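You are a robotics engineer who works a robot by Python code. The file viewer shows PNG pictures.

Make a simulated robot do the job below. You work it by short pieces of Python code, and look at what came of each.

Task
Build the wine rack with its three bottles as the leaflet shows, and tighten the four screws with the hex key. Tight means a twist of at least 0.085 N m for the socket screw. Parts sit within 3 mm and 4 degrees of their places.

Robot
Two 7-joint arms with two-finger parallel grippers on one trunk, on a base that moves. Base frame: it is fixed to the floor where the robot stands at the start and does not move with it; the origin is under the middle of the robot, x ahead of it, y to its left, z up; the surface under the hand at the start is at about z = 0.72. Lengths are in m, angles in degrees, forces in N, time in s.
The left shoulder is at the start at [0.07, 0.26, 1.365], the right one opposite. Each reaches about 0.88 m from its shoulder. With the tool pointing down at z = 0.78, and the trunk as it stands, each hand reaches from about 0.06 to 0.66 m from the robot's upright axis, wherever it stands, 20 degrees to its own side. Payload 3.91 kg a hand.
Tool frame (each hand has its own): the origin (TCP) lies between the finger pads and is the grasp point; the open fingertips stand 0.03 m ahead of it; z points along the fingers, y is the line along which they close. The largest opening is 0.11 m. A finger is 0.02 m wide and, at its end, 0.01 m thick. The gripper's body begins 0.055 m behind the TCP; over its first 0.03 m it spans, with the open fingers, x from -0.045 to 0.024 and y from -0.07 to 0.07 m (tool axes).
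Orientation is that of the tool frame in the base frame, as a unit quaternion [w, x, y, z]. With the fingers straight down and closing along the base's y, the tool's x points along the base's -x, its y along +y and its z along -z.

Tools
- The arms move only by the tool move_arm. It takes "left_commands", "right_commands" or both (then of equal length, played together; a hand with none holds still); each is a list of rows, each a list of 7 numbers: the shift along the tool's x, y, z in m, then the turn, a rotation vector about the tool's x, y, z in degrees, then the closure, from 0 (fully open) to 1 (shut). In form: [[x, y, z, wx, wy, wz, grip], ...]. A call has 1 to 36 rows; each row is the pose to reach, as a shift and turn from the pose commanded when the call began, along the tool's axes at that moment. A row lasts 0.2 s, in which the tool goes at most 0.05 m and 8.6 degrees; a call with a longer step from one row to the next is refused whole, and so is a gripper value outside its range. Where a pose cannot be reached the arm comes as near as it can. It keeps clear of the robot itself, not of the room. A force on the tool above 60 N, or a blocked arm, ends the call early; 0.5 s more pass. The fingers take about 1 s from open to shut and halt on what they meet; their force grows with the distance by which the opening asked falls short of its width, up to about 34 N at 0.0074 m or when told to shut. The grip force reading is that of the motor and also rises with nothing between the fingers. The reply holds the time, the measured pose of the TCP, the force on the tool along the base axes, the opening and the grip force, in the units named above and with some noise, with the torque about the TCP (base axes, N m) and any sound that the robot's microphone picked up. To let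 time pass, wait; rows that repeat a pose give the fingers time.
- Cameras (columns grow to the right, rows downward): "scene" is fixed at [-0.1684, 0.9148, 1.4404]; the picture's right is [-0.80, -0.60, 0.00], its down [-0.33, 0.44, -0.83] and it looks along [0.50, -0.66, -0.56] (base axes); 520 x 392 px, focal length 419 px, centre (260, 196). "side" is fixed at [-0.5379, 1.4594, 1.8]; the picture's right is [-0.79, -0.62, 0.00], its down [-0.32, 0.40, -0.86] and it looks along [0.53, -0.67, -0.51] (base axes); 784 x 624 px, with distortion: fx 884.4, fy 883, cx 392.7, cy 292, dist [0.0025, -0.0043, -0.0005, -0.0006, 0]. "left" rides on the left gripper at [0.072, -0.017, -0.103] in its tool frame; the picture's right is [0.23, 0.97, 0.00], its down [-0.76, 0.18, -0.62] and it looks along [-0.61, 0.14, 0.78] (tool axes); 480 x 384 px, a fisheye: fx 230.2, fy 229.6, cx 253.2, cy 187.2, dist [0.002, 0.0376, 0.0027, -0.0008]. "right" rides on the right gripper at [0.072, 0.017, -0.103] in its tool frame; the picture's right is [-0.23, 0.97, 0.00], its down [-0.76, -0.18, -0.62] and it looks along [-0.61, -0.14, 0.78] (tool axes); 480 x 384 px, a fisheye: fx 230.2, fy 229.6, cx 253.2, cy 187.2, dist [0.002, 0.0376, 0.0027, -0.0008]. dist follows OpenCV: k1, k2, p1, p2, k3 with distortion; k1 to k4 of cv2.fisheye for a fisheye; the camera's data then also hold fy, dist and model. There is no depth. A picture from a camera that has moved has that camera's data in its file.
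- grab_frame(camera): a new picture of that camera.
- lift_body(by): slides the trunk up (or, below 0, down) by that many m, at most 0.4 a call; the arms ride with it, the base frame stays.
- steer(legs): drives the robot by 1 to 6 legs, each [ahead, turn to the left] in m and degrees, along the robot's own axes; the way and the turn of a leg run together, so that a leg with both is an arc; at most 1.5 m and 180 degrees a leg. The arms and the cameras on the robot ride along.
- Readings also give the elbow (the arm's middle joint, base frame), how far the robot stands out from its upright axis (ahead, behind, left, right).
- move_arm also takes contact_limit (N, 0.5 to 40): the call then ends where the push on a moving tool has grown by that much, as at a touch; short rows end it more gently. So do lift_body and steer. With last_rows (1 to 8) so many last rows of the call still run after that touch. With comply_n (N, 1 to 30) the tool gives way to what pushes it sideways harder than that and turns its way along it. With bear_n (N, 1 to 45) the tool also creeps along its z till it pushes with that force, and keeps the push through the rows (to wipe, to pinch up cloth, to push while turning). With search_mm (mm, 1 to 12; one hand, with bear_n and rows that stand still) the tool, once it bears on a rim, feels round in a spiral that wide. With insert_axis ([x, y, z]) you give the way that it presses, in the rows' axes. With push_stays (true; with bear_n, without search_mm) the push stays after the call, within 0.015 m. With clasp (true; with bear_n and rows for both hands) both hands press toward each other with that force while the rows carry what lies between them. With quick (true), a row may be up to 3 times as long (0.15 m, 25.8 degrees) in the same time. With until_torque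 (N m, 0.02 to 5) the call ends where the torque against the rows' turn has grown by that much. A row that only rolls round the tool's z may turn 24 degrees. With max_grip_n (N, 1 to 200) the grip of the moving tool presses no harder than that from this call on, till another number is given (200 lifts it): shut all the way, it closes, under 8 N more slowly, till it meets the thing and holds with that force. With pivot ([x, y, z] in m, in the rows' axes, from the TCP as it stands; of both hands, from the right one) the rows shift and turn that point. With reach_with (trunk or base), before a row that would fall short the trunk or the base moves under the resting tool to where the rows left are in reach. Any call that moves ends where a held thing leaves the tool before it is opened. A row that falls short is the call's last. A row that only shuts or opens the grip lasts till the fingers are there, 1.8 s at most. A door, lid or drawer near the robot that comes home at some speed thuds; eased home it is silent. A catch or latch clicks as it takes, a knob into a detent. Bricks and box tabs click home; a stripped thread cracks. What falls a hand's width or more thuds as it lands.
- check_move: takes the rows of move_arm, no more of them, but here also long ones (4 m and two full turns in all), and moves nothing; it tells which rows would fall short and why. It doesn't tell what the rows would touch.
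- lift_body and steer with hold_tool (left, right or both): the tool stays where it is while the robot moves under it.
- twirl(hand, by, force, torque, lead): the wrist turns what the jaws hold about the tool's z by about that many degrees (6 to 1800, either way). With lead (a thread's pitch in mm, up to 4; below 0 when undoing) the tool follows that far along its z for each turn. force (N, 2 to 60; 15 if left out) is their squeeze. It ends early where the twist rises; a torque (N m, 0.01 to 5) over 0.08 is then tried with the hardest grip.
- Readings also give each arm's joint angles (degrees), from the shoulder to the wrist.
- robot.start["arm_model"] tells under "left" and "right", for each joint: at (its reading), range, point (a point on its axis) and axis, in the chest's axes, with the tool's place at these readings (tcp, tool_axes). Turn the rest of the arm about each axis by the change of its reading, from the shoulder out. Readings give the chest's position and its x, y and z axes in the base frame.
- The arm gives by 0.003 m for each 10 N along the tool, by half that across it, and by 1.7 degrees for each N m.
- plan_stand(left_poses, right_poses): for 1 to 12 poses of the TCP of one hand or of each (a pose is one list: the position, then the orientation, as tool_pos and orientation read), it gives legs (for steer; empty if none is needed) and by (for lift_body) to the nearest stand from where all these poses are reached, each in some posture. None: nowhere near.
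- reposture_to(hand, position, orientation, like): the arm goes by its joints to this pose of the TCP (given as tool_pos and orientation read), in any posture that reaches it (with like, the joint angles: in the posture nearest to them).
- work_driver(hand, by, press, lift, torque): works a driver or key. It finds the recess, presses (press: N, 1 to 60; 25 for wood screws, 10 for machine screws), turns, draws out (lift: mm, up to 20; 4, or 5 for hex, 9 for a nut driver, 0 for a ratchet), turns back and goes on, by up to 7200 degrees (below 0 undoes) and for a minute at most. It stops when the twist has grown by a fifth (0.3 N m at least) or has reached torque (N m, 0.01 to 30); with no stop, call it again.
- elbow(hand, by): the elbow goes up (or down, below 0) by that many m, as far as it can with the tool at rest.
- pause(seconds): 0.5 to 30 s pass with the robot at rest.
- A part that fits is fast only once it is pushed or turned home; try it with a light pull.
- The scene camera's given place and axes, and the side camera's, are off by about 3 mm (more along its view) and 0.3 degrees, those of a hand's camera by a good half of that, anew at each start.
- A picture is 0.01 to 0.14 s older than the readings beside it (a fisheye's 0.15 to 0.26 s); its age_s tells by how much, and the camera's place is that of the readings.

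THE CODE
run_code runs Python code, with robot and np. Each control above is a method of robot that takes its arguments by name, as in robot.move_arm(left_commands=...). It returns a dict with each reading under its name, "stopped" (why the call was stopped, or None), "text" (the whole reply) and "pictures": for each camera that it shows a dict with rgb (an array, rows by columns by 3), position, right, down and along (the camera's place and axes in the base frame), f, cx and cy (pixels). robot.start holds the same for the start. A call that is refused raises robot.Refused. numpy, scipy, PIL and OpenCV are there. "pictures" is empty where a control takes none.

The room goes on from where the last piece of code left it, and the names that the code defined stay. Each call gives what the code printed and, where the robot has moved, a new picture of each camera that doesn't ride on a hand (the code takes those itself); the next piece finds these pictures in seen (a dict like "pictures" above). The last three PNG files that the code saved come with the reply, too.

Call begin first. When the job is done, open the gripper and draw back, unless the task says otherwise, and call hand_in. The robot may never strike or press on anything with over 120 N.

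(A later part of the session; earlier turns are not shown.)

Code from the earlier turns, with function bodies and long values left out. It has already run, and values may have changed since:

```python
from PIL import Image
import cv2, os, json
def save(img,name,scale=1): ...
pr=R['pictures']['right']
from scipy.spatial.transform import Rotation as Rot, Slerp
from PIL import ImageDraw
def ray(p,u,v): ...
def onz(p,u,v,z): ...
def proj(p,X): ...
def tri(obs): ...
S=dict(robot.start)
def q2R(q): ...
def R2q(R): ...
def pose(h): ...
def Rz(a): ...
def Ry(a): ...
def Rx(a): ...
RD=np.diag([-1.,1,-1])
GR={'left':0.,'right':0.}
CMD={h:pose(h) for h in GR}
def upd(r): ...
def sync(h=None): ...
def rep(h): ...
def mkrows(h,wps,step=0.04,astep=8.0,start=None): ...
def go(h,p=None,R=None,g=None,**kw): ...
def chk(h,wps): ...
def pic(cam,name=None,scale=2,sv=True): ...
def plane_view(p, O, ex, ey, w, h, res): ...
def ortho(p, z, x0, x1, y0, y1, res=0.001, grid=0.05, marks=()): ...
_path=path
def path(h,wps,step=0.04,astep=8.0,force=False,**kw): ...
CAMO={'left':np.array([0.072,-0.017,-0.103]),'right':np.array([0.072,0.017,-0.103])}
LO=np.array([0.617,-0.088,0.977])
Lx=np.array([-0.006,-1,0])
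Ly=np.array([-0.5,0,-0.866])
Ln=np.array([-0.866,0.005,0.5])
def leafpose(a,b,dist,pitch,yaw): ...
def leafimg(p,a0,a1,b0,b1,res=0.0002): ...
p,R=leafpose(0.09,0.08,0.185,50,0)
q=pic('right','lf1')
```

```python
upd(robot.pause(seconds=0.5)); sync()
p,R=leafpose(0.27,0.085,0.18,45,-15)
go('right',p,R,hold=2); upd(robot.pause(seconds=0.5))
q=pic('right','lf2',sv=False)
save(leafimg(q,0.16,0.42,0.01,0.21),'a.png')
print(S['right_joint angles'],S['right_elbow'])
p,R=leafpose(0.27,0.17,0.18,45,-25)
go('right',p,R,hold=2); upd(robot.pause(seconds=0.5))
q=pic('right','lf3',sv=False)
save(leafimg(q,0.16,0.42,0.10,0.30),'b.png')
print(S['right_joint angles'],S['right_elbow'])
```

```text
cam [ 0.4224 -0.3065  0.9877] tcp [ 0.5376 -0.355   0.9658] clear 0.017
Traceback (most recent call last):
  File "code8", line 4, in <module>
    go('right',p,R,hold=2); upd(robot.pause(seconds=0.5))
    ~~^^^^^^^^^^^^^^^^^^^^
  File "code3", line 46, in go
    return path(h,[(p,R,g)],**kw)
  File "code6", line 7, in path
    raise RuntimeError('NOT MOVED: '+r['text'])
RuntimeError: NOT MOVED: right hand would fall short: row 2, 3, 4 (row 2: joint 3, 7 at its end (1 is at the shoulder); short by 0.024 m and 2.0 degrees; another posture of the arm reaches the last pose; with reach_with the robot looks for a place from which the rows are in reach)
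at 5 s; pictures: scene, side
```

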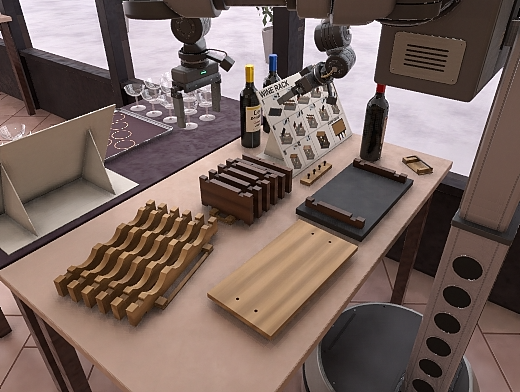

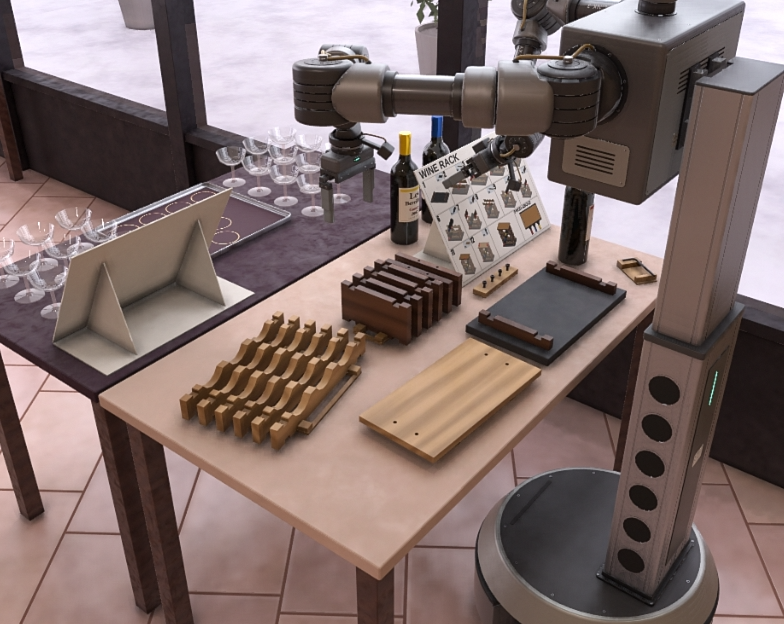

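```python
AM=robot.start['arm_model']
from scipy.optimize import least_squares
def rodr(a,t):
    K=np.array([[0,-a[2],a[1]],[a[2],0,-a[0]],[-a[1],a[0],0]]); return np.eye(3)+np.sin(t)*K+(1-np.cos(t))*K@K
AMn={h:dict(at=np.array(AM[h]['at']),rng=np.array(AM[h]['range']),pt=np.array(AM[h]['point']),ax=np.array([np.array(a)/np.linalg.norm(a) for a in AM[h]['axis']]),tcp=np.array(AM[h]['tcp']),Rt=np.array(AM[h]['tool_axes']).T) for h in GR}
def chest(): return np.array(S['chest position']),np.array(S['chest axes']).T
def fk(h,q,ch=None,full=False):
    m=AMn[h]; cp,cR=chest() if ch is None else ch
    R=cR.copy(); t=cp.copy(); pts=[]; axs=[]
    for i in range(7):
        pts.append(R@m['pt'][i]+t); axs.append(R@m['ax'][i])
        Ri=rodr(m['ax'][i],np.radians(q[i]-m['at'][i])); t=t+R@(m['pt'][i]-Ri@m['pt'][i]); R=R@Ri
    if full: return R@m['tcp']+t,R@m['Rt'],np.array(pts),np.array(axs)
    return R@m['tcp']+t,R@m['Rt']
def ik(h,p,R,q0,ch=None,margin=3,it=60,center=0.0):
    m=AMn[h]; lo=m['rng'][:,0]+margin; hi=m['rng'][:,1]-margin; q=np.clip(np.array(q0,float),lo,hi); p=np.array(p,float)
    mid=(lo+hi)/2; half=(hi-lo)/2
    for k in range(it):
        pc,Rc,pts,axs=fk(h,q,ch,True)
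        e=np.r_[p-pc,0.3*Rot.from_matrix(R@Rc.T).as_rotvec()]
        if np.linalg.norm(e)<2e-4 and (center==0 or k>it*0.7): break
        J=np.vstack([np.cross(axs,pc-pts).T,0.3*axs.T]); free=np.ones(7,bool)
        for _ in range(3):
            Jf=J*free; Ji=Jf.T@np.linalg.inv(Jf@Jf.T+1e-4*np.eye(6)); dq=Ji@e
            if center and k<it*0.7: dq+=(np.eye(7)-Ji@Jf)@(-center*((q-mid)/half)**5*free)
            dq=np.degrees(dq); bad=((q<=lo+1e-6)&(dq<0))|((q>=hi-1e-6)&(dq>0))
            if not (bad&free).any(): break
            free&=~bad
        s=np.abs(dq).max(); 
        if s>20: dq*=20/s
        q=np.clip(q+dq,lo,hi)
    pc,Rc=fk(h,q,ch); return q,np.linalg.norm(p-pc),np.degrees(Rot.from_matrix(R@Rc.T).magnitude())
def marg(h,q): m=AMn[h]['rng']; return float(np.min(np.minimum(q-m[:,0],m[:,1]-q)))
def iks(h,p,R,ch=None,n=20,seed=0):
    rg=np.random.default_rng(seed); m=AMn[h]['rng']; out=[]
    for i in range(n):
        q,e,a=ik(h,p,R,rg.uniform(m[:,0],m[:,1]),ch,center=0.3)
        if e<0.002 and a<1 and not any(np.abs(q-o).max()<15 for o in out): out.append(q)
    return sorted(out,key=lambda q:-marg(h,q))
for h in GR:
    p,R=fk(h,S[h+'_joint angles']); print(p,pose(h)[0],np.degrees(Rot.from_matrix(R.T@pose(h)[1]).magnitude()))
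import time;t0=time.time()
p,R=leafpose(0.27,0.085,0.19,45,0)
for q in iks('right',p,R): print(q.round(0),fk('right',q,full=True)[2][3])
print(time.time()-t0)
```

```text
[0.5303 0.2443 1.0575] [0.5307 0.2446 1.0589] 0.16699062172286952
[ 0.5267 -0.1819  0.9705] [ 0.5267 -0.1828  0.9715] 0.14268678070165366
cam [ 0.4054 -0.3466  0.9924] tcp [ 0.5292 -0.3636  0.9705] clear 0.04
[  5.  28.   4. 113. -53. -60.  65.] [ 0.1278 -0.4392  1.0306]
[ 15.  52. -31. 114. -34. -54.  85.] [ 0.1598 -0.55    1.1323]
[ 33.  61. -60. 115. -24. -52.  94.] [ 0.1955 -0.578   1.1952]
[ 44.  63. -76. 115. -19. -51.  99.] [ 0.2142 -0.5833  1.2231]
[ 94.  -6. 143. 113.  51. -59. 164.] [ 0.4487 -0.2396  1.3604]
0.9324452877044678
at 5 s; pictures: none, as the robot has not moved
```

```python
def ok(h,wps):
    r=robot.check_move(**{h+'_commands':mkrows(h,wps,0.05,8.5)[:36]}); return r['text'][:110]
for a,b,d,pi,yw in [(0.25,0.085,0.2,30,0),(0.25,0.085,0.2,30,-20),(0.22,0.085,0.2,40,-20),(0.22,0.085,0.2,40,-35),(0.1,0.17,0.19,40,0),(0.1,0.25,0.2,30,0),(0.1,0.25,0.2,40,10),(0.22,0.25,0.2,30,-20),(0.22,0.25,0.2,30,-40)]:
    p,R=leafpose(a,b,d,pi,yw); print(a,b,d,pi,yw,ok('right',[(p,R,0)]))
```

```text
cam [ 0.427  -0.326   1.0395] tcp [ 0.5408 -0.343   0.9863] clear 0.038
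0.25 0.085 0.2 30 0 right hand would fall short: row 1, 2, 3, 4 (row 1: joint 3, 7 at its end (1 is at the shoulder); short by 0.0
cam [ 0.4399 -0.2768  1.0395] tcp [ 0.5411 -0.3317  0.9863] clear 0.02
0.25 0.085 0.2 30 -20 right hand would fall short: row 3, 4 (row 3: joint 3, 7 at its end (1 is at the shoulder); short by 0.012 m a
cam [ 0.4199 -0.2395  1.0121] tcp [ 0.5282 -0.297   0.9795] clear 0.028
0.22 0.085 0.2 40 -20 every row is in reach
cam [ 0.4429 -0.2022  1.0121] tcp [ 0.5326 -0.2857  0.9795] clear 0.014
0.22 0.085 0.2 40 -35 every row is in reach
cam [ 0.3723 -0.1766  0.9331] tcp [ 0.4937 -0.1936  0.9005] clear 0.036
0.1 0.17 0.19 40 0 right hand would fall short: row 2 (row 2: joint 3, 7 at its end (1 is at the shoulder); short by 0.03 m and 4
cam [ 0.3454 -0.176   0.8967] tcp [ 0.4592 -0.193   0.8435] clear 0.038
0.1 0.25 0.2 30 0 right hand would fall short: row 2, 3 (row 2: joint 3, 7 at its end (1 is at the shoulder); short by 0.037 m a
cam [ 0.3244 -0.2053  0.8692] tcp [ 0.4469 -0.2009  0.8366] clear 0.035
0.1 0.25 0.2 40 10 right hand would fall short: row 1, 2, 3, 4 (row 1: joint 3, 7 at its end (1 is at the shoulder); short by 0.0
cam [ 0.3576 -0.2468  0.8967] tcp [ 0.4587 -0.3017  0.8435] clear 0.02
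0.22 0.25 0.2 30 -20 every row is in reach
cam [ 0.3865 -0.205   0.8967] tcp [ 0.4628 -0.2912  0.8435] clear 0.004
0.22 0.25 0.2 30 -40 every row is in reach
at 5 s; pictures: scene, side
```

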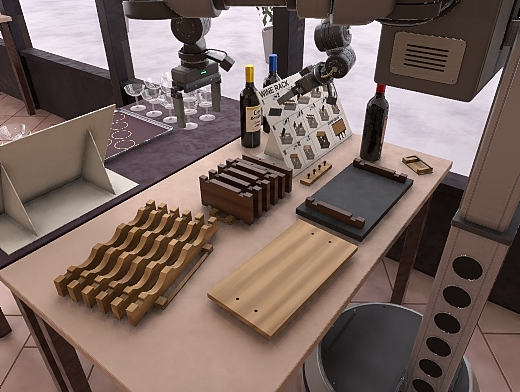

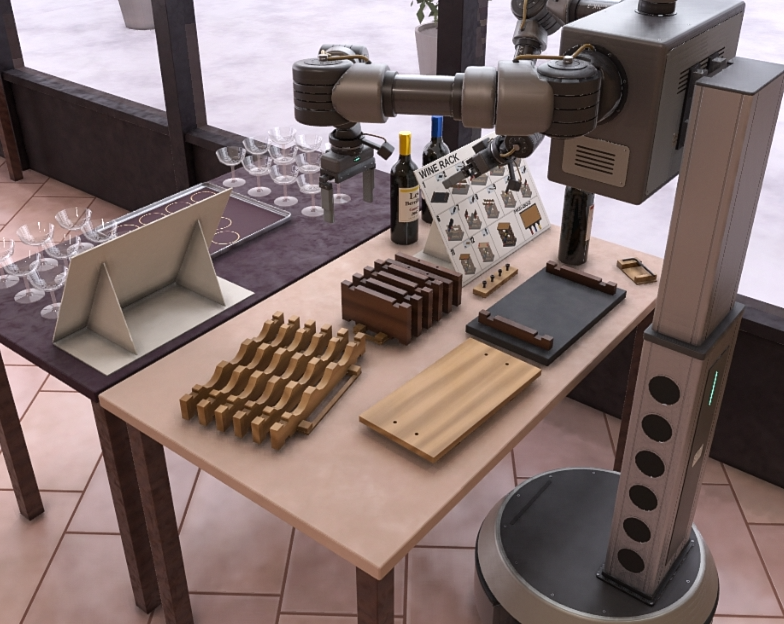

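```python
p,R=leafpose(0.23,0.085,0.205,40,-25)
go('right',p,R,hold=2); upd(robot.pause(seconds=0.5))
q=pic('right','lf2',sv=False)
save(leafimg(q,0.16,0.42,0.01,0.21),'a.png')
p,R=leafpose(0.21,0.22,0.21,32,-27)
go('right',p,R,hold=2); upd(robot.pause(seconds=0.5))
q=pic('right','lf3',sv=False)
save(leafimg(q,0.16,0.42,0.10,0.30),'b.png')
p,R=leafpose(0.09,0.21,0.21,32,-27)
go('right',p,R,hold=2); upd(robot.pause(seconds=0.5))
q=pic('right','lf4',sv=False)
save(leafimg(q,0.0,0.26,0.10,0.30),'c.png')
```

```text
cam [ 0.4228 -0.2343  1.0148] tcp [ 0.5256 -0.301   0.9822] clear 0.028
right t 6.2 p [ 0.5269 -0.3034  0.9801] rpy [ -0.  -39.9 -25.3] F [0.7, -0.5, -0.6] T [-0.05, 0.01, 0.0] gap 0.1101 gf 0.2 | stop: None
cam [ 0.3705 -0.215   0.924 ] tcp [ 0.4658 -0.2826  0.8748] clear 0.025
right t 8.1 p [ 0.4653 -0.2824  0.871 ] rpy [  0.2 -32.  -27.3] F [-0.8, 0.8, -0.6] T [0.02, -0.01, 0.0] gap 0.1101 gf 0.0 | stop: None
cam [ 0.3762 -0.095   0.9327] tcp [ 0.4715 -0.1626  0.8835] clear 0.025
right t 10.1 p [ 0.4755 -0.1637  0.8825] rpy [  0.3 -32.  -27.4] F [0.6, 0.7, -0.1] T [0.02, 0.03, 0.03] gap 0.1101 gf 0.0 | stop: None
at 11 s; pictures: scene, side, a.png, b.png, c.png
```

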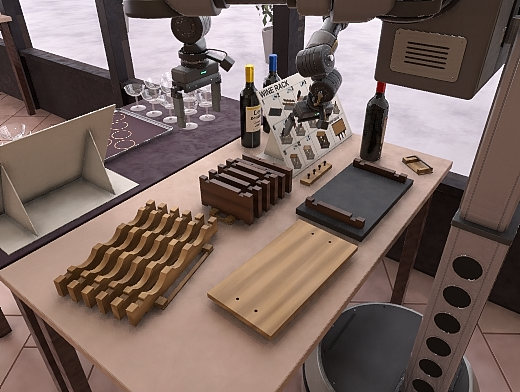

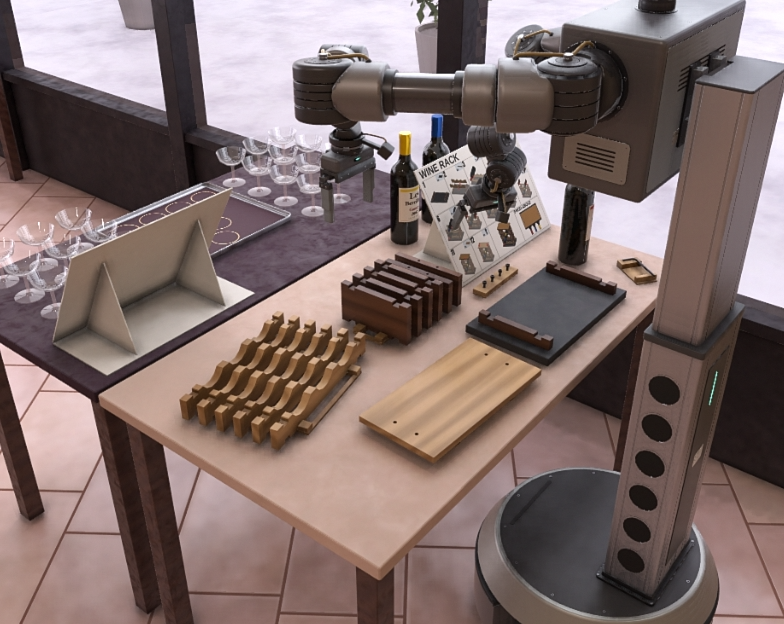

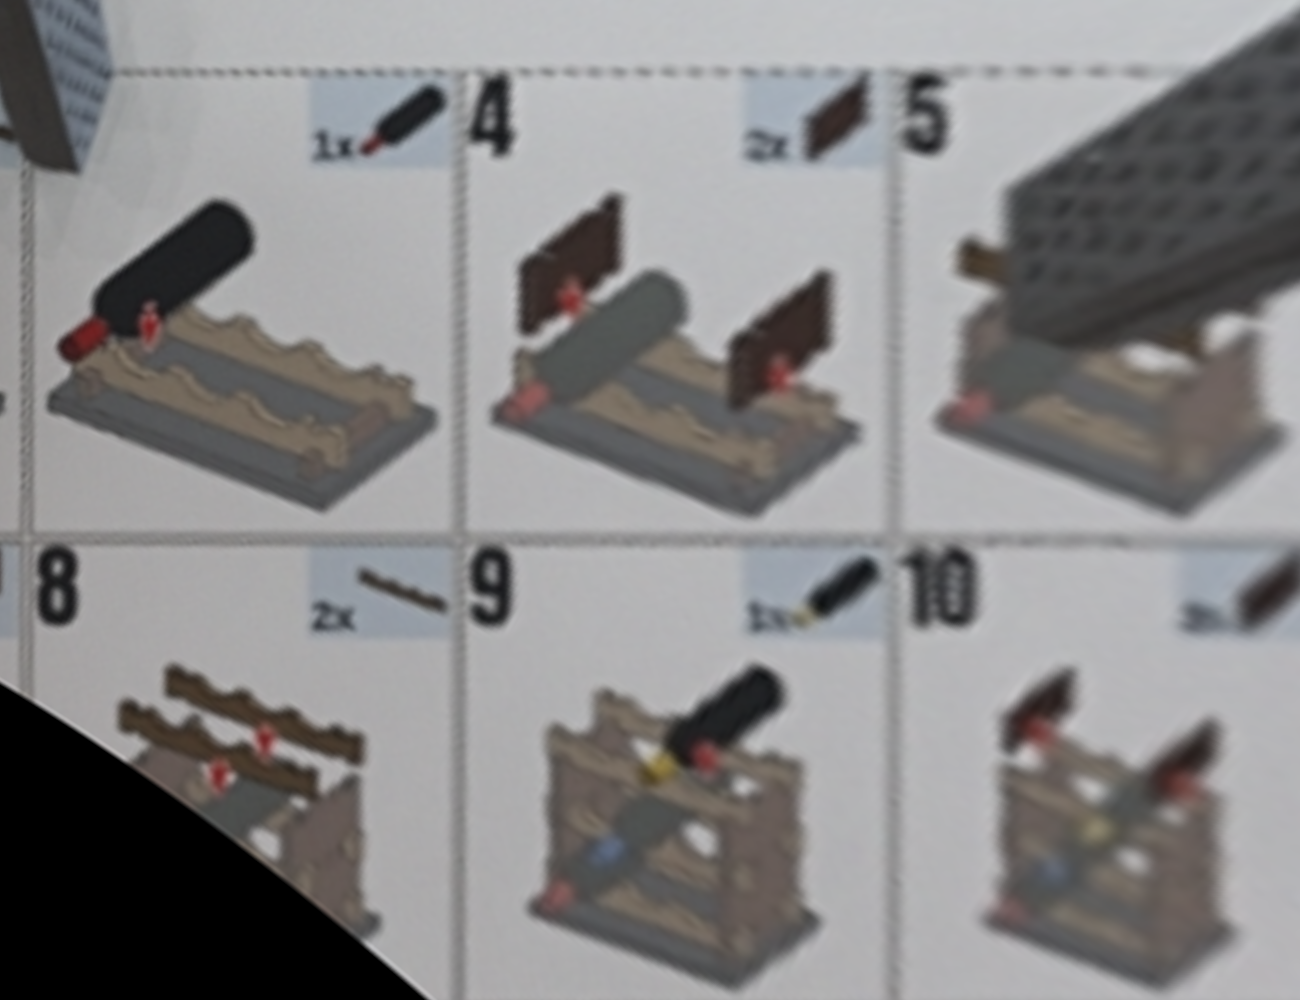

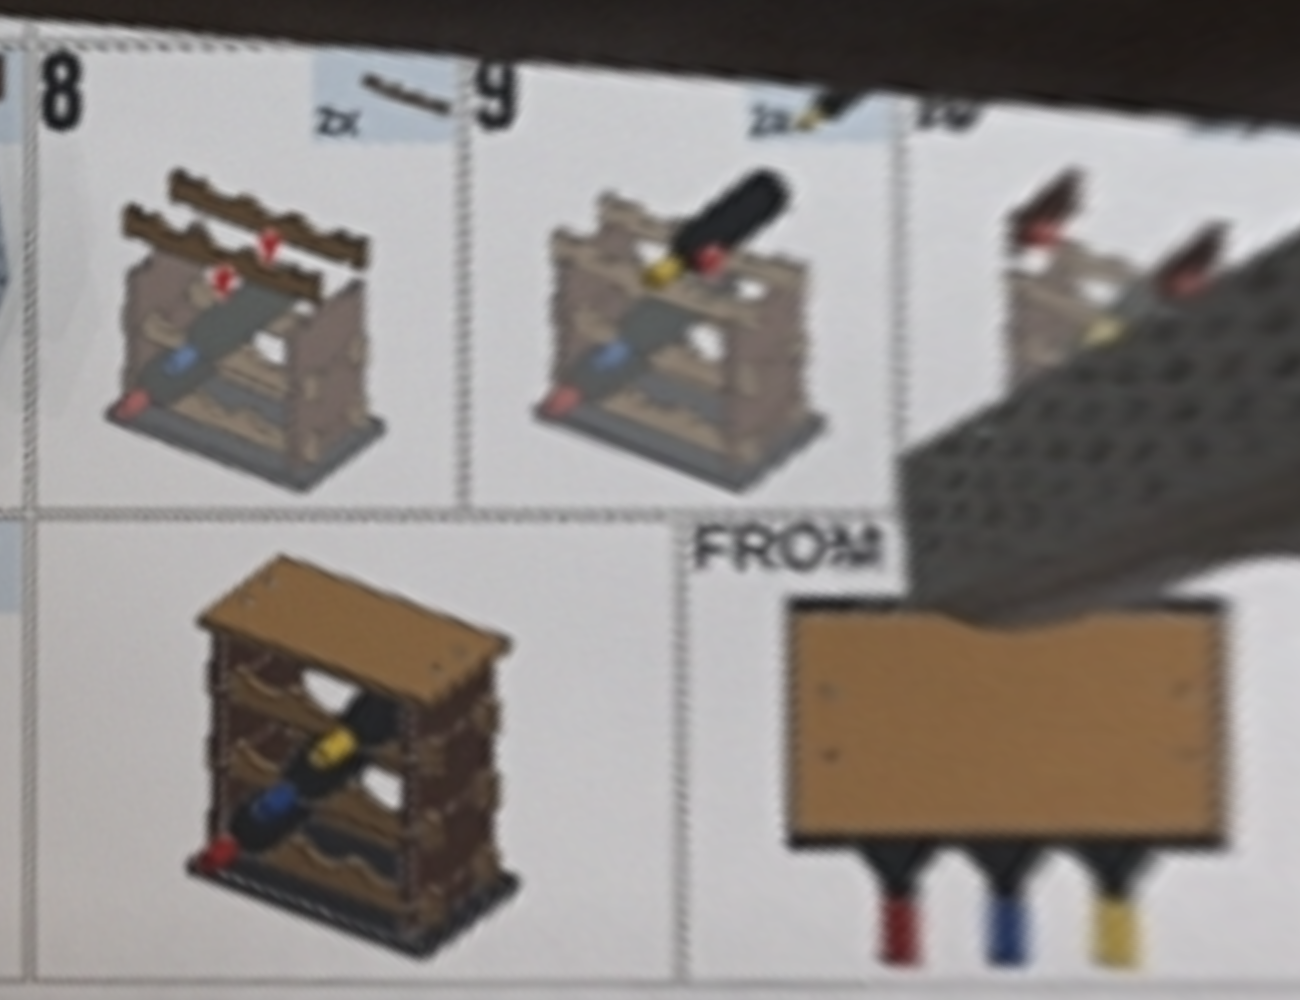

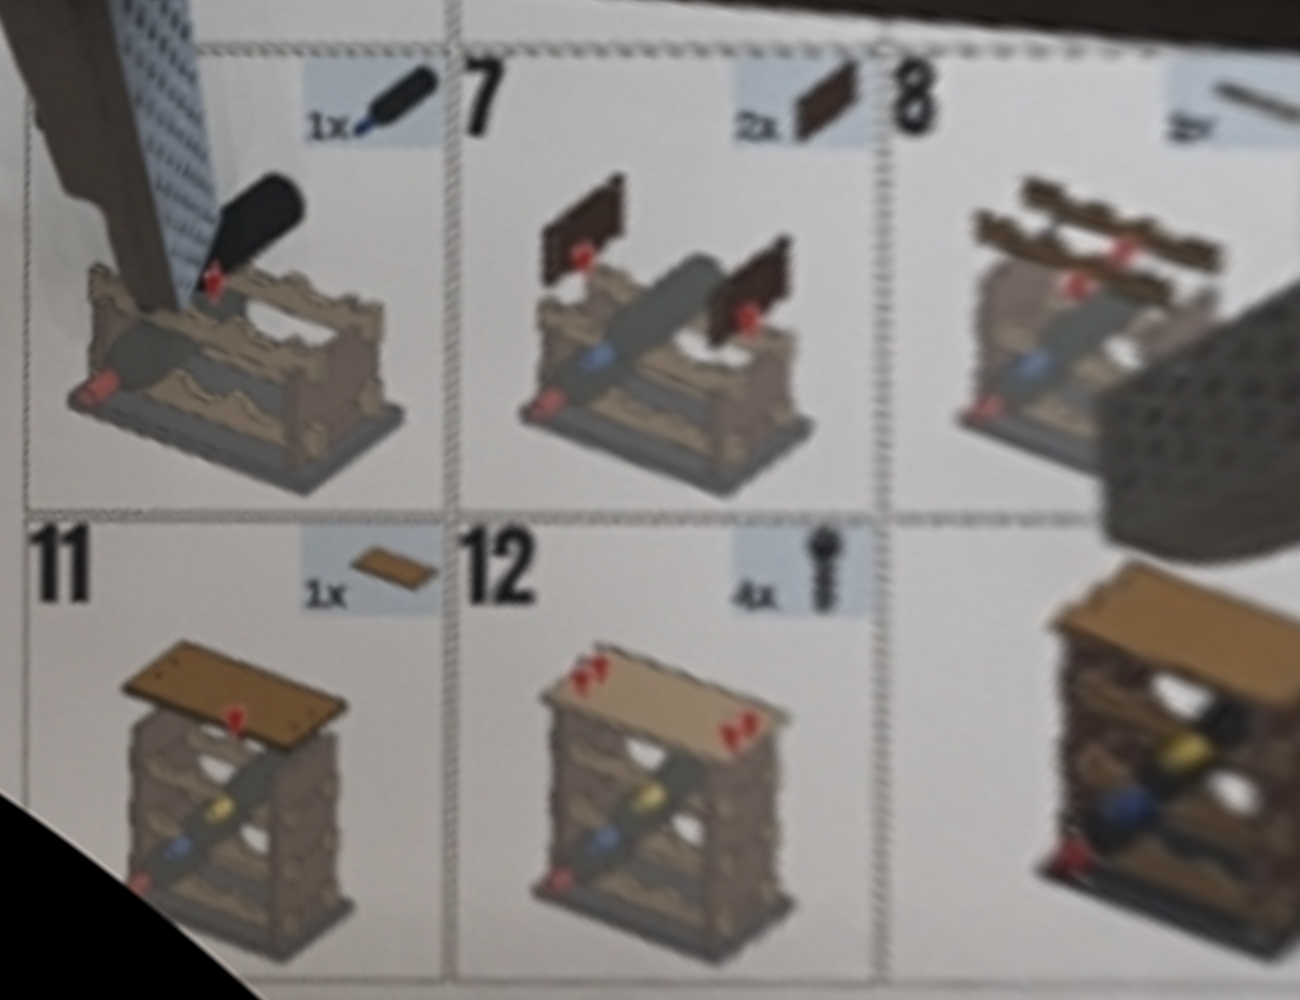

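```python
print('cmd',CMD['right'][0])
for i in range(4):
    upd(robot.pause(seconds=0.5)); print(pose('right')[0],S['right_orientation'],S['chest position'],S['robot x, y, heading'],pose('left')[0])
r=path('right',[([0.40,-0.13,0.95],Rz(-30)@Ry(-15)@RD,0),([0.33,-0.11,0.95],Rz(-40)@RD,0)],hold=1)
for i in range(3):
    upd(robot.pause(seconds=0.5)); print(pose('right')[0],S['right_orientation'],S['chest position'],S['robot x, y, heading'],pose('left')[0])
print(S['right_joint angles'])
q=pic('right','b1')
```

```text
cmd [ 0.4715 -0.1626  0.8835]
[ 0.4757 -0.1634  0.8824] [0.268, 0.226, 0.934, -0.063] [0.0, 0.0002, 1.3649] [0.0004, -0.0015, 0.1] [0.5319 0.2445 1.0592]
[ 0.4757 -0.1633  0.8824] [0.268, 0.226, 0.934, -0.063] [0.0003, -0.0, 1.3653] [0.0004, -0.0015, 0.1] [0.532  0.2446 1.0592]
[ 0.4757 -0.1633  0.8824] [0.268, 0.226, 0.934, -0.063] [0.0003, -0.0, 1.3654] [0.0004, -0.0015, 0.1] [0.5319 0.2446 1.0592]
[ 0.4757 -0.1633  0.8824] [0.268, 0.226, 0.934, -0.063] [0.0003, -0.0, 1.3654] [0.0004, -0.0015, 0.1] [0.5319 0.2445 1.0592]
right t 14.2 p [ 0.3336 -0.1122  0.9522] rpy [ -0.1   0.3 -40.1] F [0.1, 0.0, -0.1] T [-0.04, -0.04, 0.03] gap 0.1101 gf 0.1 | stop: None
[ 0.3341 -0.1121  0.9519] [-0.003, 0.342, 0.94, -0.001] [0.002, -0.0002, 1.3684] [0.0004, -0.0015, 0.1] [0.5318 0.2444 1.0593]
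[ 0.3346 -0.1115  0.95  ] [-0.003, 0.342, 0.94, -0.001] [0.0022, -0.0002, 1.3684] [0.0004, -0.0015, 0.1] [0.5319 0.2444 1.0592]
[ 0.3345 -0.1111  0.9499] [-0.003, 0.342, 0.94, -0.001] [0.0022, -0.0001, 1.3684] [0.0004, -0.0015, 0.1] [0.5319 0.2444 1.0592]
[83.3, 10.0, -119.7, 123.4, -66.7, -21.7, -119.4]
at 16 s; pictures: scene, side, b1.png
```

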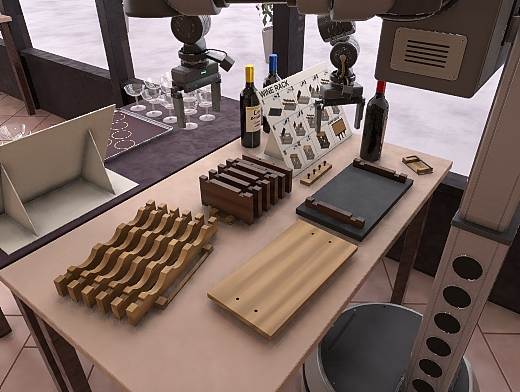

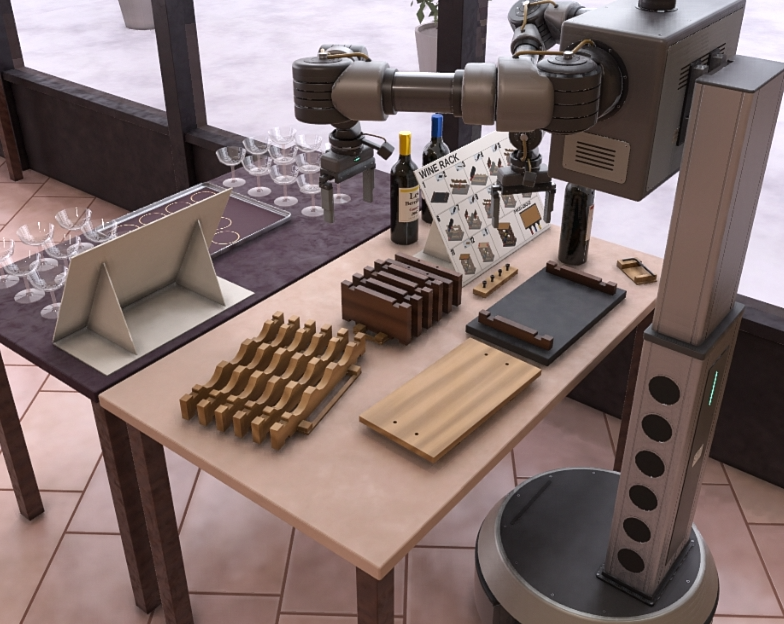

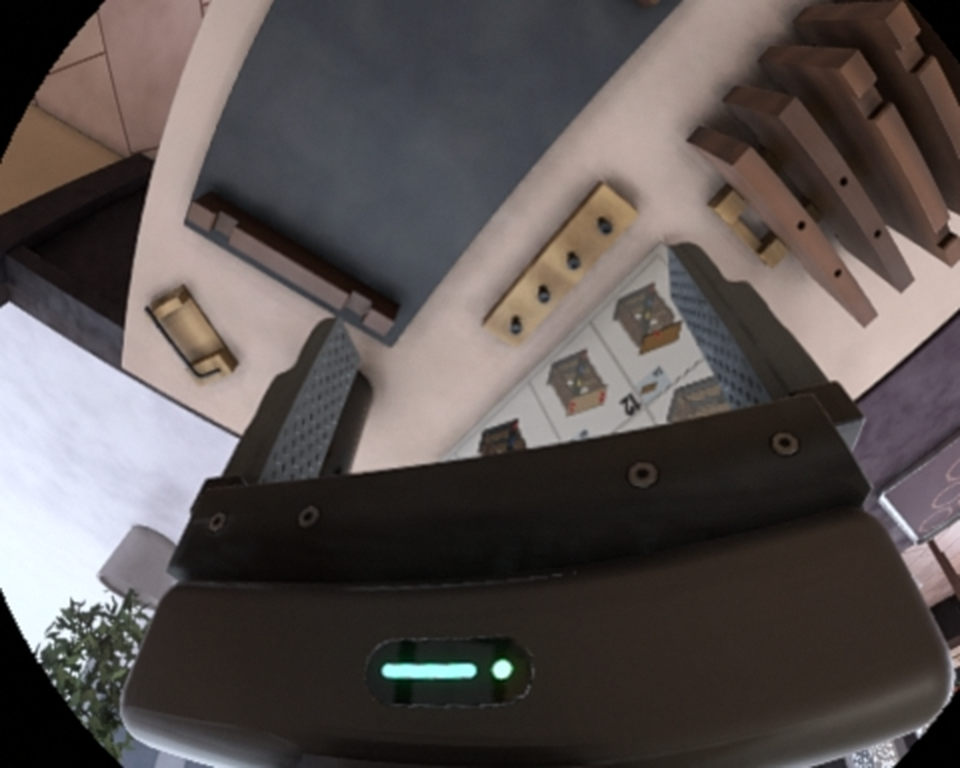

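```python
def settle(h,maxn=6,tol=0.00025):
    last=pose(h)[0]
    for i in range(maxn):
        upd(robot.pause(seconds=0.5)); p=pose(h)[0]
        if np.linalg.norm(p-last)<tol and i>0: break
        last=p
def mv(h,wps,fine=0,step=0.04,astep=8.0,quiet=False,st=True,**kw):
    # rows from the measured pose
    sync(h); wps=[(np.array(w[0],float),w[1],(w[2] if len(w)>2 else GR[h])) for w in wps]
    rows=mkrows(h,wps,step,astep); assert len(rows)<=36,len(rows)
    if not kw.pop('force',False):
        c=robot.check_move(**{h+'_commands':rows})
        if 'short' in c['text']: raise RuntimeError('NOT MOVED: '+c['text'])
    r=upd(robot.move_arm(**{h+'_commands':rows},**kw)); GR[h]=wps[-1][2]; stop=r['stopped']
    ex=extra(r)
    if ex or stop: print('  !',stop,ex)
    if st: settle(h)
    pt,Rt=wps[-1][:2]
    for i in range(fine):
        if stop: break
        p,R=pose(h)
        if np.linalg.norm(p-pt)<0.0004 and np.degrees(Rot.from_matrix(R.T@Rt).magnitude())<0.15: break
        sync(h); r2=upd(robot.move_arm(**{h+'_commands':mkrows(h,[wps[-1]])})); settle(h)
    S['stopped']=stop
    if not quiet: rep(h)
    return r
def extra(r):
    return [l for l in r['text'].split('\n') if not any(l.startswith(k) for k in ('left_','right_','chest','trunk','robot x','stands','t:','left joints allow','right joints allow'))]
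def D(yaw): return Rz(yaw)@RD
def rep(h):
    p,R=pose(h); e=Rot.from_matrix(R@RD.T).as_euler('xyz',degrees=True)
    print(h[0],p,'rpy',e.round(2),'F',S[h+'_contact_force'],'T',S[h+'_ft_torque'],'gap',S[h+'_finger_gap'],'gf',S[h+'_gripper_force'],'q',np.round(S[h+'_joint angles']).astype(int).tolist(),S['stopped'] or '')
mv('right',[([0.33,-0.11,0.95],D(-40))],fine=2)
mv('left',[([0.58,0.45,0.96],D(13))],fine=2)
q=pic('left','ra1')
mv('left',[([0.33,0.33,0.93],D(30))],fine=2)
q=pic('left','tb1')
```

```text
r [ 0.3306 -0.1099  0.949 ] rpy [  0.19  -0.18 -39.77] F [-0.4, -1.6, -0.4] T [0.04, -0.01, -0.01] gap 0.1101 gf 0.1 q [83, 9, -120, 124, -67, -23, -118] 
l [0.5794 0.4494 0.9586] rpy [ 0.07 -0.35 12.97] F [0.5, 0.8, -1.4] T [0.0, -0.01, 0.01] gap 0.11 gf 0.1 q [85, 42, -113, 66, -64, 7, 129] 
Traceback (most recent call last):
  File "code13", line 37, in <module>
    mv('left',[([0.33,0.33,0.93],D(30))],fine=2)
    ~~^^^^^^^^^^^^^^^^^^^^^^^^^^^^^^^^^^^^^^^^^^
  File "code13", line 14, in mv
    if 'short' in c['text']: raise RuntimeError('NOT MOVED: '+c['text'])
                             ^^^^^^^^^^^^^^^^^^^^^^^^^^^^^^^^^^^^^^^^^^^
RuntimeError: NOT MOVED: left hand would fall short: row 6, 7 (row 6: joint 5, 7 at its end (1 is at the shoulder); short by 0.017 m and 1.0 degrees; another posture of the arm reaches the last pose; with reach_with the robot looks for a place from which the rows are in reach)
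at 27 s; pictures: scene, side, ra1.png
```

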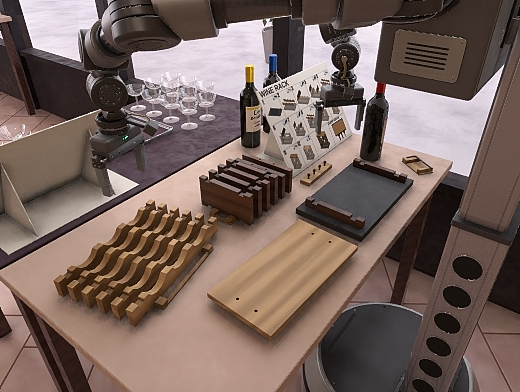

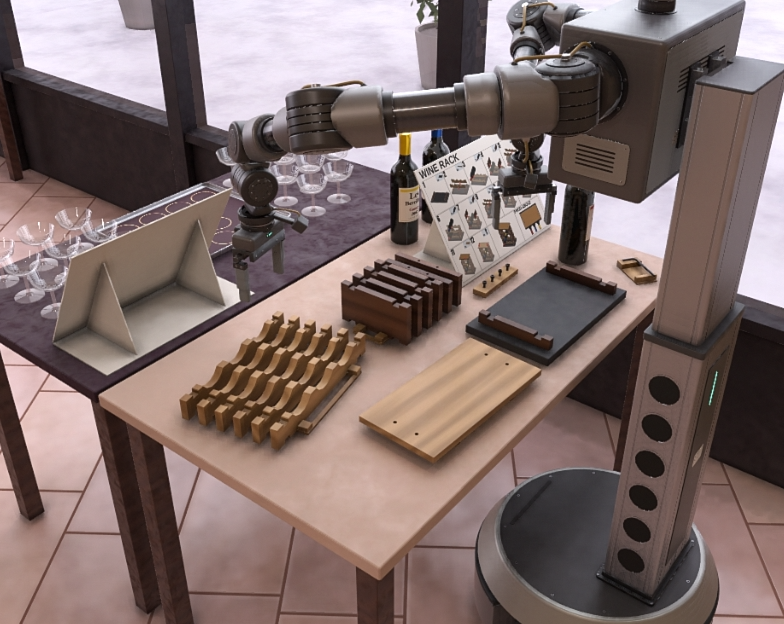

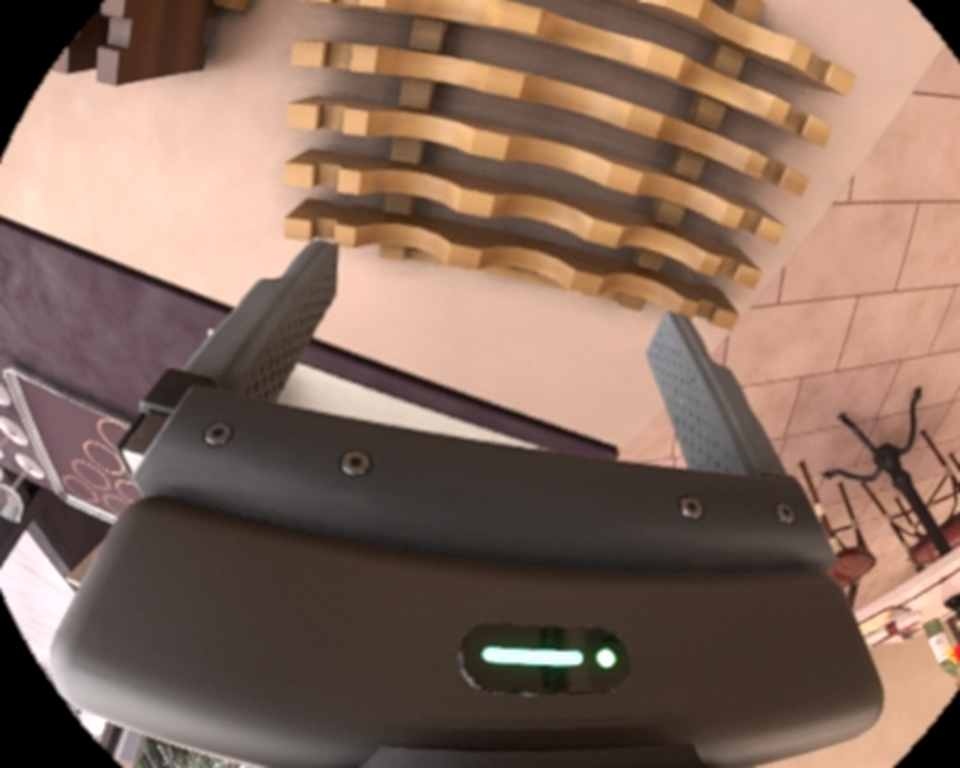

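```python
h='left'
def rel(h,d,rv=(0,0,0),g=None,n=1,**kw):
    p,R=pose(h); g=GR[h] if g is None else g; GR[h]=g
    rows=[[float(x) for x in list(R.T@np.array(d,float)*i/n)+list(R.T@np.array(rv,float)*i/n)+[g]] for i in range(1,n+1)]
    return upd(robot.move_arm(**{h+'_commands':rows},**kw))
p0=pose(h)[0]
for d in [(0,0,0),(0,0,0),(0.5,0,0),(0.5,0,0),(0.5,0,0),(0.5,0,0),(-0.5,0,0),(-0.5,0,0),(-0.5,0,0),(0,0,1),(0,0,1),(0,0,-1),(0,2,0),(0,-2,0),(10,0,0),(-10,0,0),(0,0,-20),(0,0,20)]:
    rel(h,np.array(d)/1000); a=pose(h)[0]; t=S['t']; upd(robot.pause(seconds=1.5)); print(d,((a-p0)*1000).round(1),((pose(h)[0]-p0)*1000).round(1),S[h+'_orientation'],t)
```

```text
(0, 0, 0) [ 0.  -0.1  0. ] [0. 0. 0.] [0.003, -0.113, 0.994, 0.001] 26.9
(0, 0, 0) [0. 0. 0.] [0. 0. 0.] [0.003, -0.113, 0.994, 0.001] 28.7
(0.5, 0, 0) [0. 0. 0.] [0. 0. 0.] [0.003, -0.113, 0.994, 0.001] 30.5
(0.5, 0, 0) [ 0.6 -1.2  1.2] [ 0.6 -1.4  1.2] [0.003, -0.113, 0.994, 0.001] 32.4
(0.5, 0, 0) [ 1.3 -0.4  0.4] [ 1.3 -0.5  0.3] [0.003, -0.113, 0.994, 0.001] 34.4
(0.5, 0, 0) [ 2.5  0.  -0.1] [ 2.5 -0.1 -0.2] [0.003, -0.113, 0.994, 0.001] 36.4
(-0.5, 0, 0) [ 0.6 -0.1  0.7] [ 0.5 -0.1  0.7] [0.003, -0.113, 0.994, 0.001] 38.4
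(-0.5, 0, 0) [0.1 0.2 1.8] [0.1 0.3 1.8] [0.003, -0.113, 0.994, 0.001] 40.4
(-0.5, 0, 0) [0.1 0.3 1.8] [0.1 0.3 1.8] [0.003, -0.113, 0.994, 0.001] 42.2
(0, 0, 1) [0.1 0.3 1.8] [0.1 0.3 1.8] [0.003, -0.113, 0.994, 0.001] 44.0
(0, 0, 1) [-1.1 -0.6  3.8] [-1.1 -0.6  3.7] [0.003, -0.113, 0.994, 0.001] 46.2
(0, 0, -1) [0.8 0.8 1.6] [0.9 0.7 1.7] [0.003, -0.113, 0.994, 0.001] 48.4
(0, 2, 0) [0.3 2.  2.7] [0.2 1.9 2.5] [0.003, -0.113, 0.994, 0.001] 50.4
(0, -2, 0) [-0.1 -1.2  2.4] [-0.1 -1.1  2.4] [0.003, -0.113, 0.994, 0.001] 52.4
(10, 0, 0) [10.7  0.9  1.4] [11.2  1.3  1.9] [0.003, -0.114, 0.993, 0.001] 54.5
(-10, 0, 0) [0.4 1.1 1. ] [0.9 0.7 0.9] [0.003, -0.114, 0.993, 0.001] 56.7
(0, 0, -20) [ -0.4   1.6 -19.3] [ -0.3   1.8 -19.1] [0.003, -0.113, 0.994, 0.001] 59.0
(0, 0, 20) [-0.3  1.6  1.9] [1.8 2.  1.1] [0.003, -0.113, 0.994, 0.001] 61.2
at 63 s; pictures: scene, side
```

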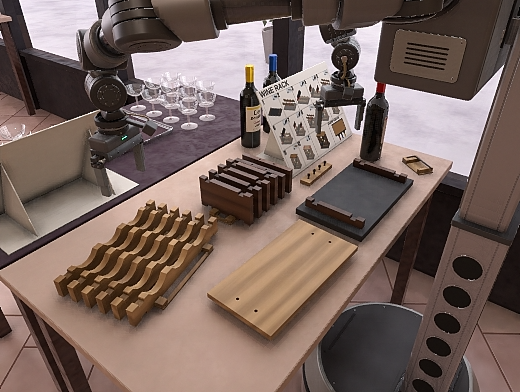

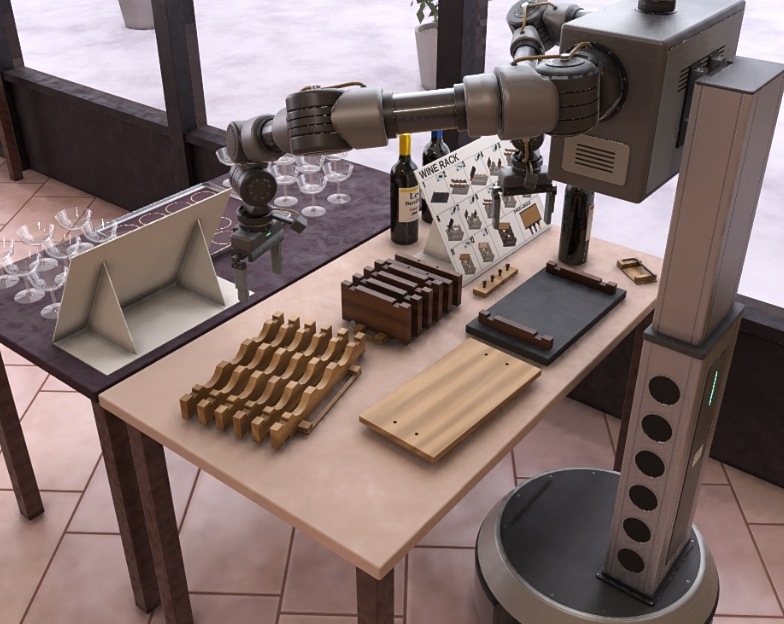

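```python
def blend(h,k=0.4):
    p,R=pose(h); pc,Rc=CMD[h]
    if np.linalg.norm(p-pc)>0.005 or np.degrees(Rot.from_matrix(Rc.T@R).magnitude())>1.5: k=1
    CMD[h]=(pc+k*(p-pc),Rc@Rot.from_rotvec(k*Rot.from_matrix(Rc.T@R).as_rotvec()).as_matrix())
def mv(h,wps,step=0.04,astep=8.0,quiet=False,st=True,free=True,force=False,hold=0,**kw):
    wps=[(np.array(w[0],float),w[1],(w[2] if len(w)>2 else GR[h])) for w in wps]
    rows=mkrows(h,wps,step,astep); rows+=[rows[-1]]*hold; assert len(rows)<=36,len(rows)
    if not force:
        c=robot.check_move(**{h+'_commands':rows})
        if 'short' in c['text']: raise RuntimeError('NOT MOVED: '+c['text'])
    r=upd(robot.move_arm(**{h+'_commands':rows},**kw)); GR[h]=wps[-1][2]; stop=r['stopped']
    ex=extra(r)
    if ex or stop: print('  !',stop,ex)
    CMD[h]=wps[-1][:2]
    if st: upd(robot.pause(seconds=1.2))
    if stop or 'bear_n' in kw or 'comply_n' in kw or any('reach' in e for e in ex): sync(h)
    elif free and st: blend(h)
    S['stopped']=stop
    if not quiet: rep(h)
    return r
def to(h,p=None,R=None,g=None,**kw):
    return mv(h,[(CMD[h][0] if p is None else p,CMD[h][1] if R is None else R,GR[h] if g is None else g)],**kw)
sync()
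to('left',[0.50,0.45,0.93],D(103)); pic('left','ra2')
to('left',[0.48,0.45,0.93],D(193)); pic('left','ra3')
to('left',[0.25,0.33,0.93],D(180)); pic('left','tb1')
```

```text
Traceback (most recent call last):
  File "code15", line 25, in <module>
    to('left',[0.50,0.45,0.93],D(103)); pic('left','ra2')
    ~~^^^^^^^^^^^^^^^^^^^^^^^^^^^^^^^^
  File "code15", line 23, in to
    return mv(h,[(CMD[h][0] if p is None else p,CMD[h][1] if R is None else R,GR[h] if g is None else g)],**kw)
  File "code15", line 11, in mv
    if 'short' in c['text']: raise RuntimeError('NOT MOVED: '+c['text'])
                             ^^^^^^^^^^^^^^^^^^^^^^^^^^^^^^^^^^^^^^^^^^^
RuntimeError: NOT MOVED: left hand would fall short: row 8, 9, 10, 11, 12 (row 8: joint 5, 7 at its end (1 is at the shoulder); short by 0.009 m and 8.0 degrees; another posture of the arm reaches the last pose; with reach_with the robot looks for a place from which the rows are in reach)
at 63 s; pictures: scene, side
```

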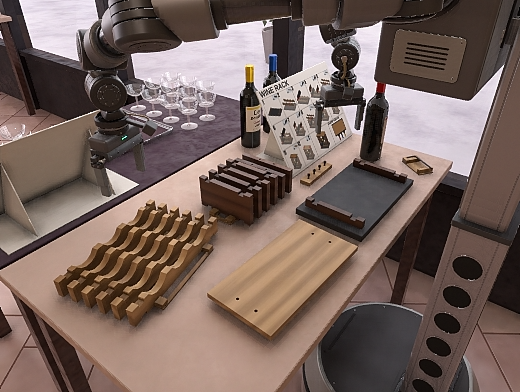

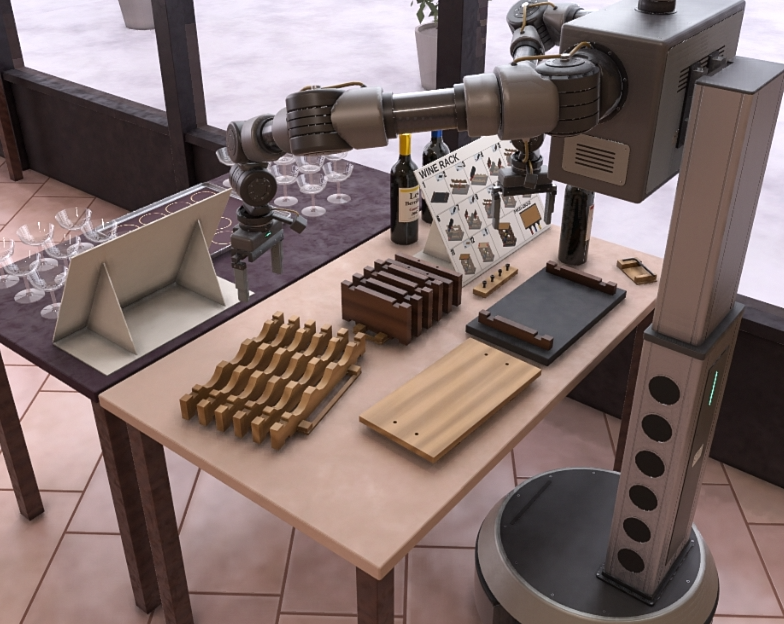

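```python
to('left',[0.50,0.45,0.93],D(-77)); pic('left','ra2')
to('left',[0.48,0.45,0.93],D(-167)); pic('left','ra3')
to('left',[0.25,0.33,0.93],D(-180)); pic('left','tb1')
```

```text
l [0.4985 0.4481 0.9334] rpy [ -0.02  -0.16 -76.76] F [-0.7, -0.2, 0.0] T [0.01, 0.04, 0.0] gap 0.11 gf 0.1 q [86, 51, -122, 86, -54, 0, 50] 
l [0.4786 0.448  0.9294] rpy [  -0.04   -0.34 -167.03] F [-0.1, -0.4, -1.6] T [0.0, 0.0, -0.01] gap 0.11 gf 0.1 q [88, 53, -125, 91, -54, -2, -39] 
l [0.2512 0.3325 0.9334] rpy [  0.11   0.   180.  ] F [-0.4, 1.0, 0.0] T [0.02, 0.03, 0.0] gap 0.11 gf 0.0 q [76, 55, -124, 140, -63, -40, -12]
at 74 s; pictures: scene, side, ra2.png, ra3.png, tb1.png
```

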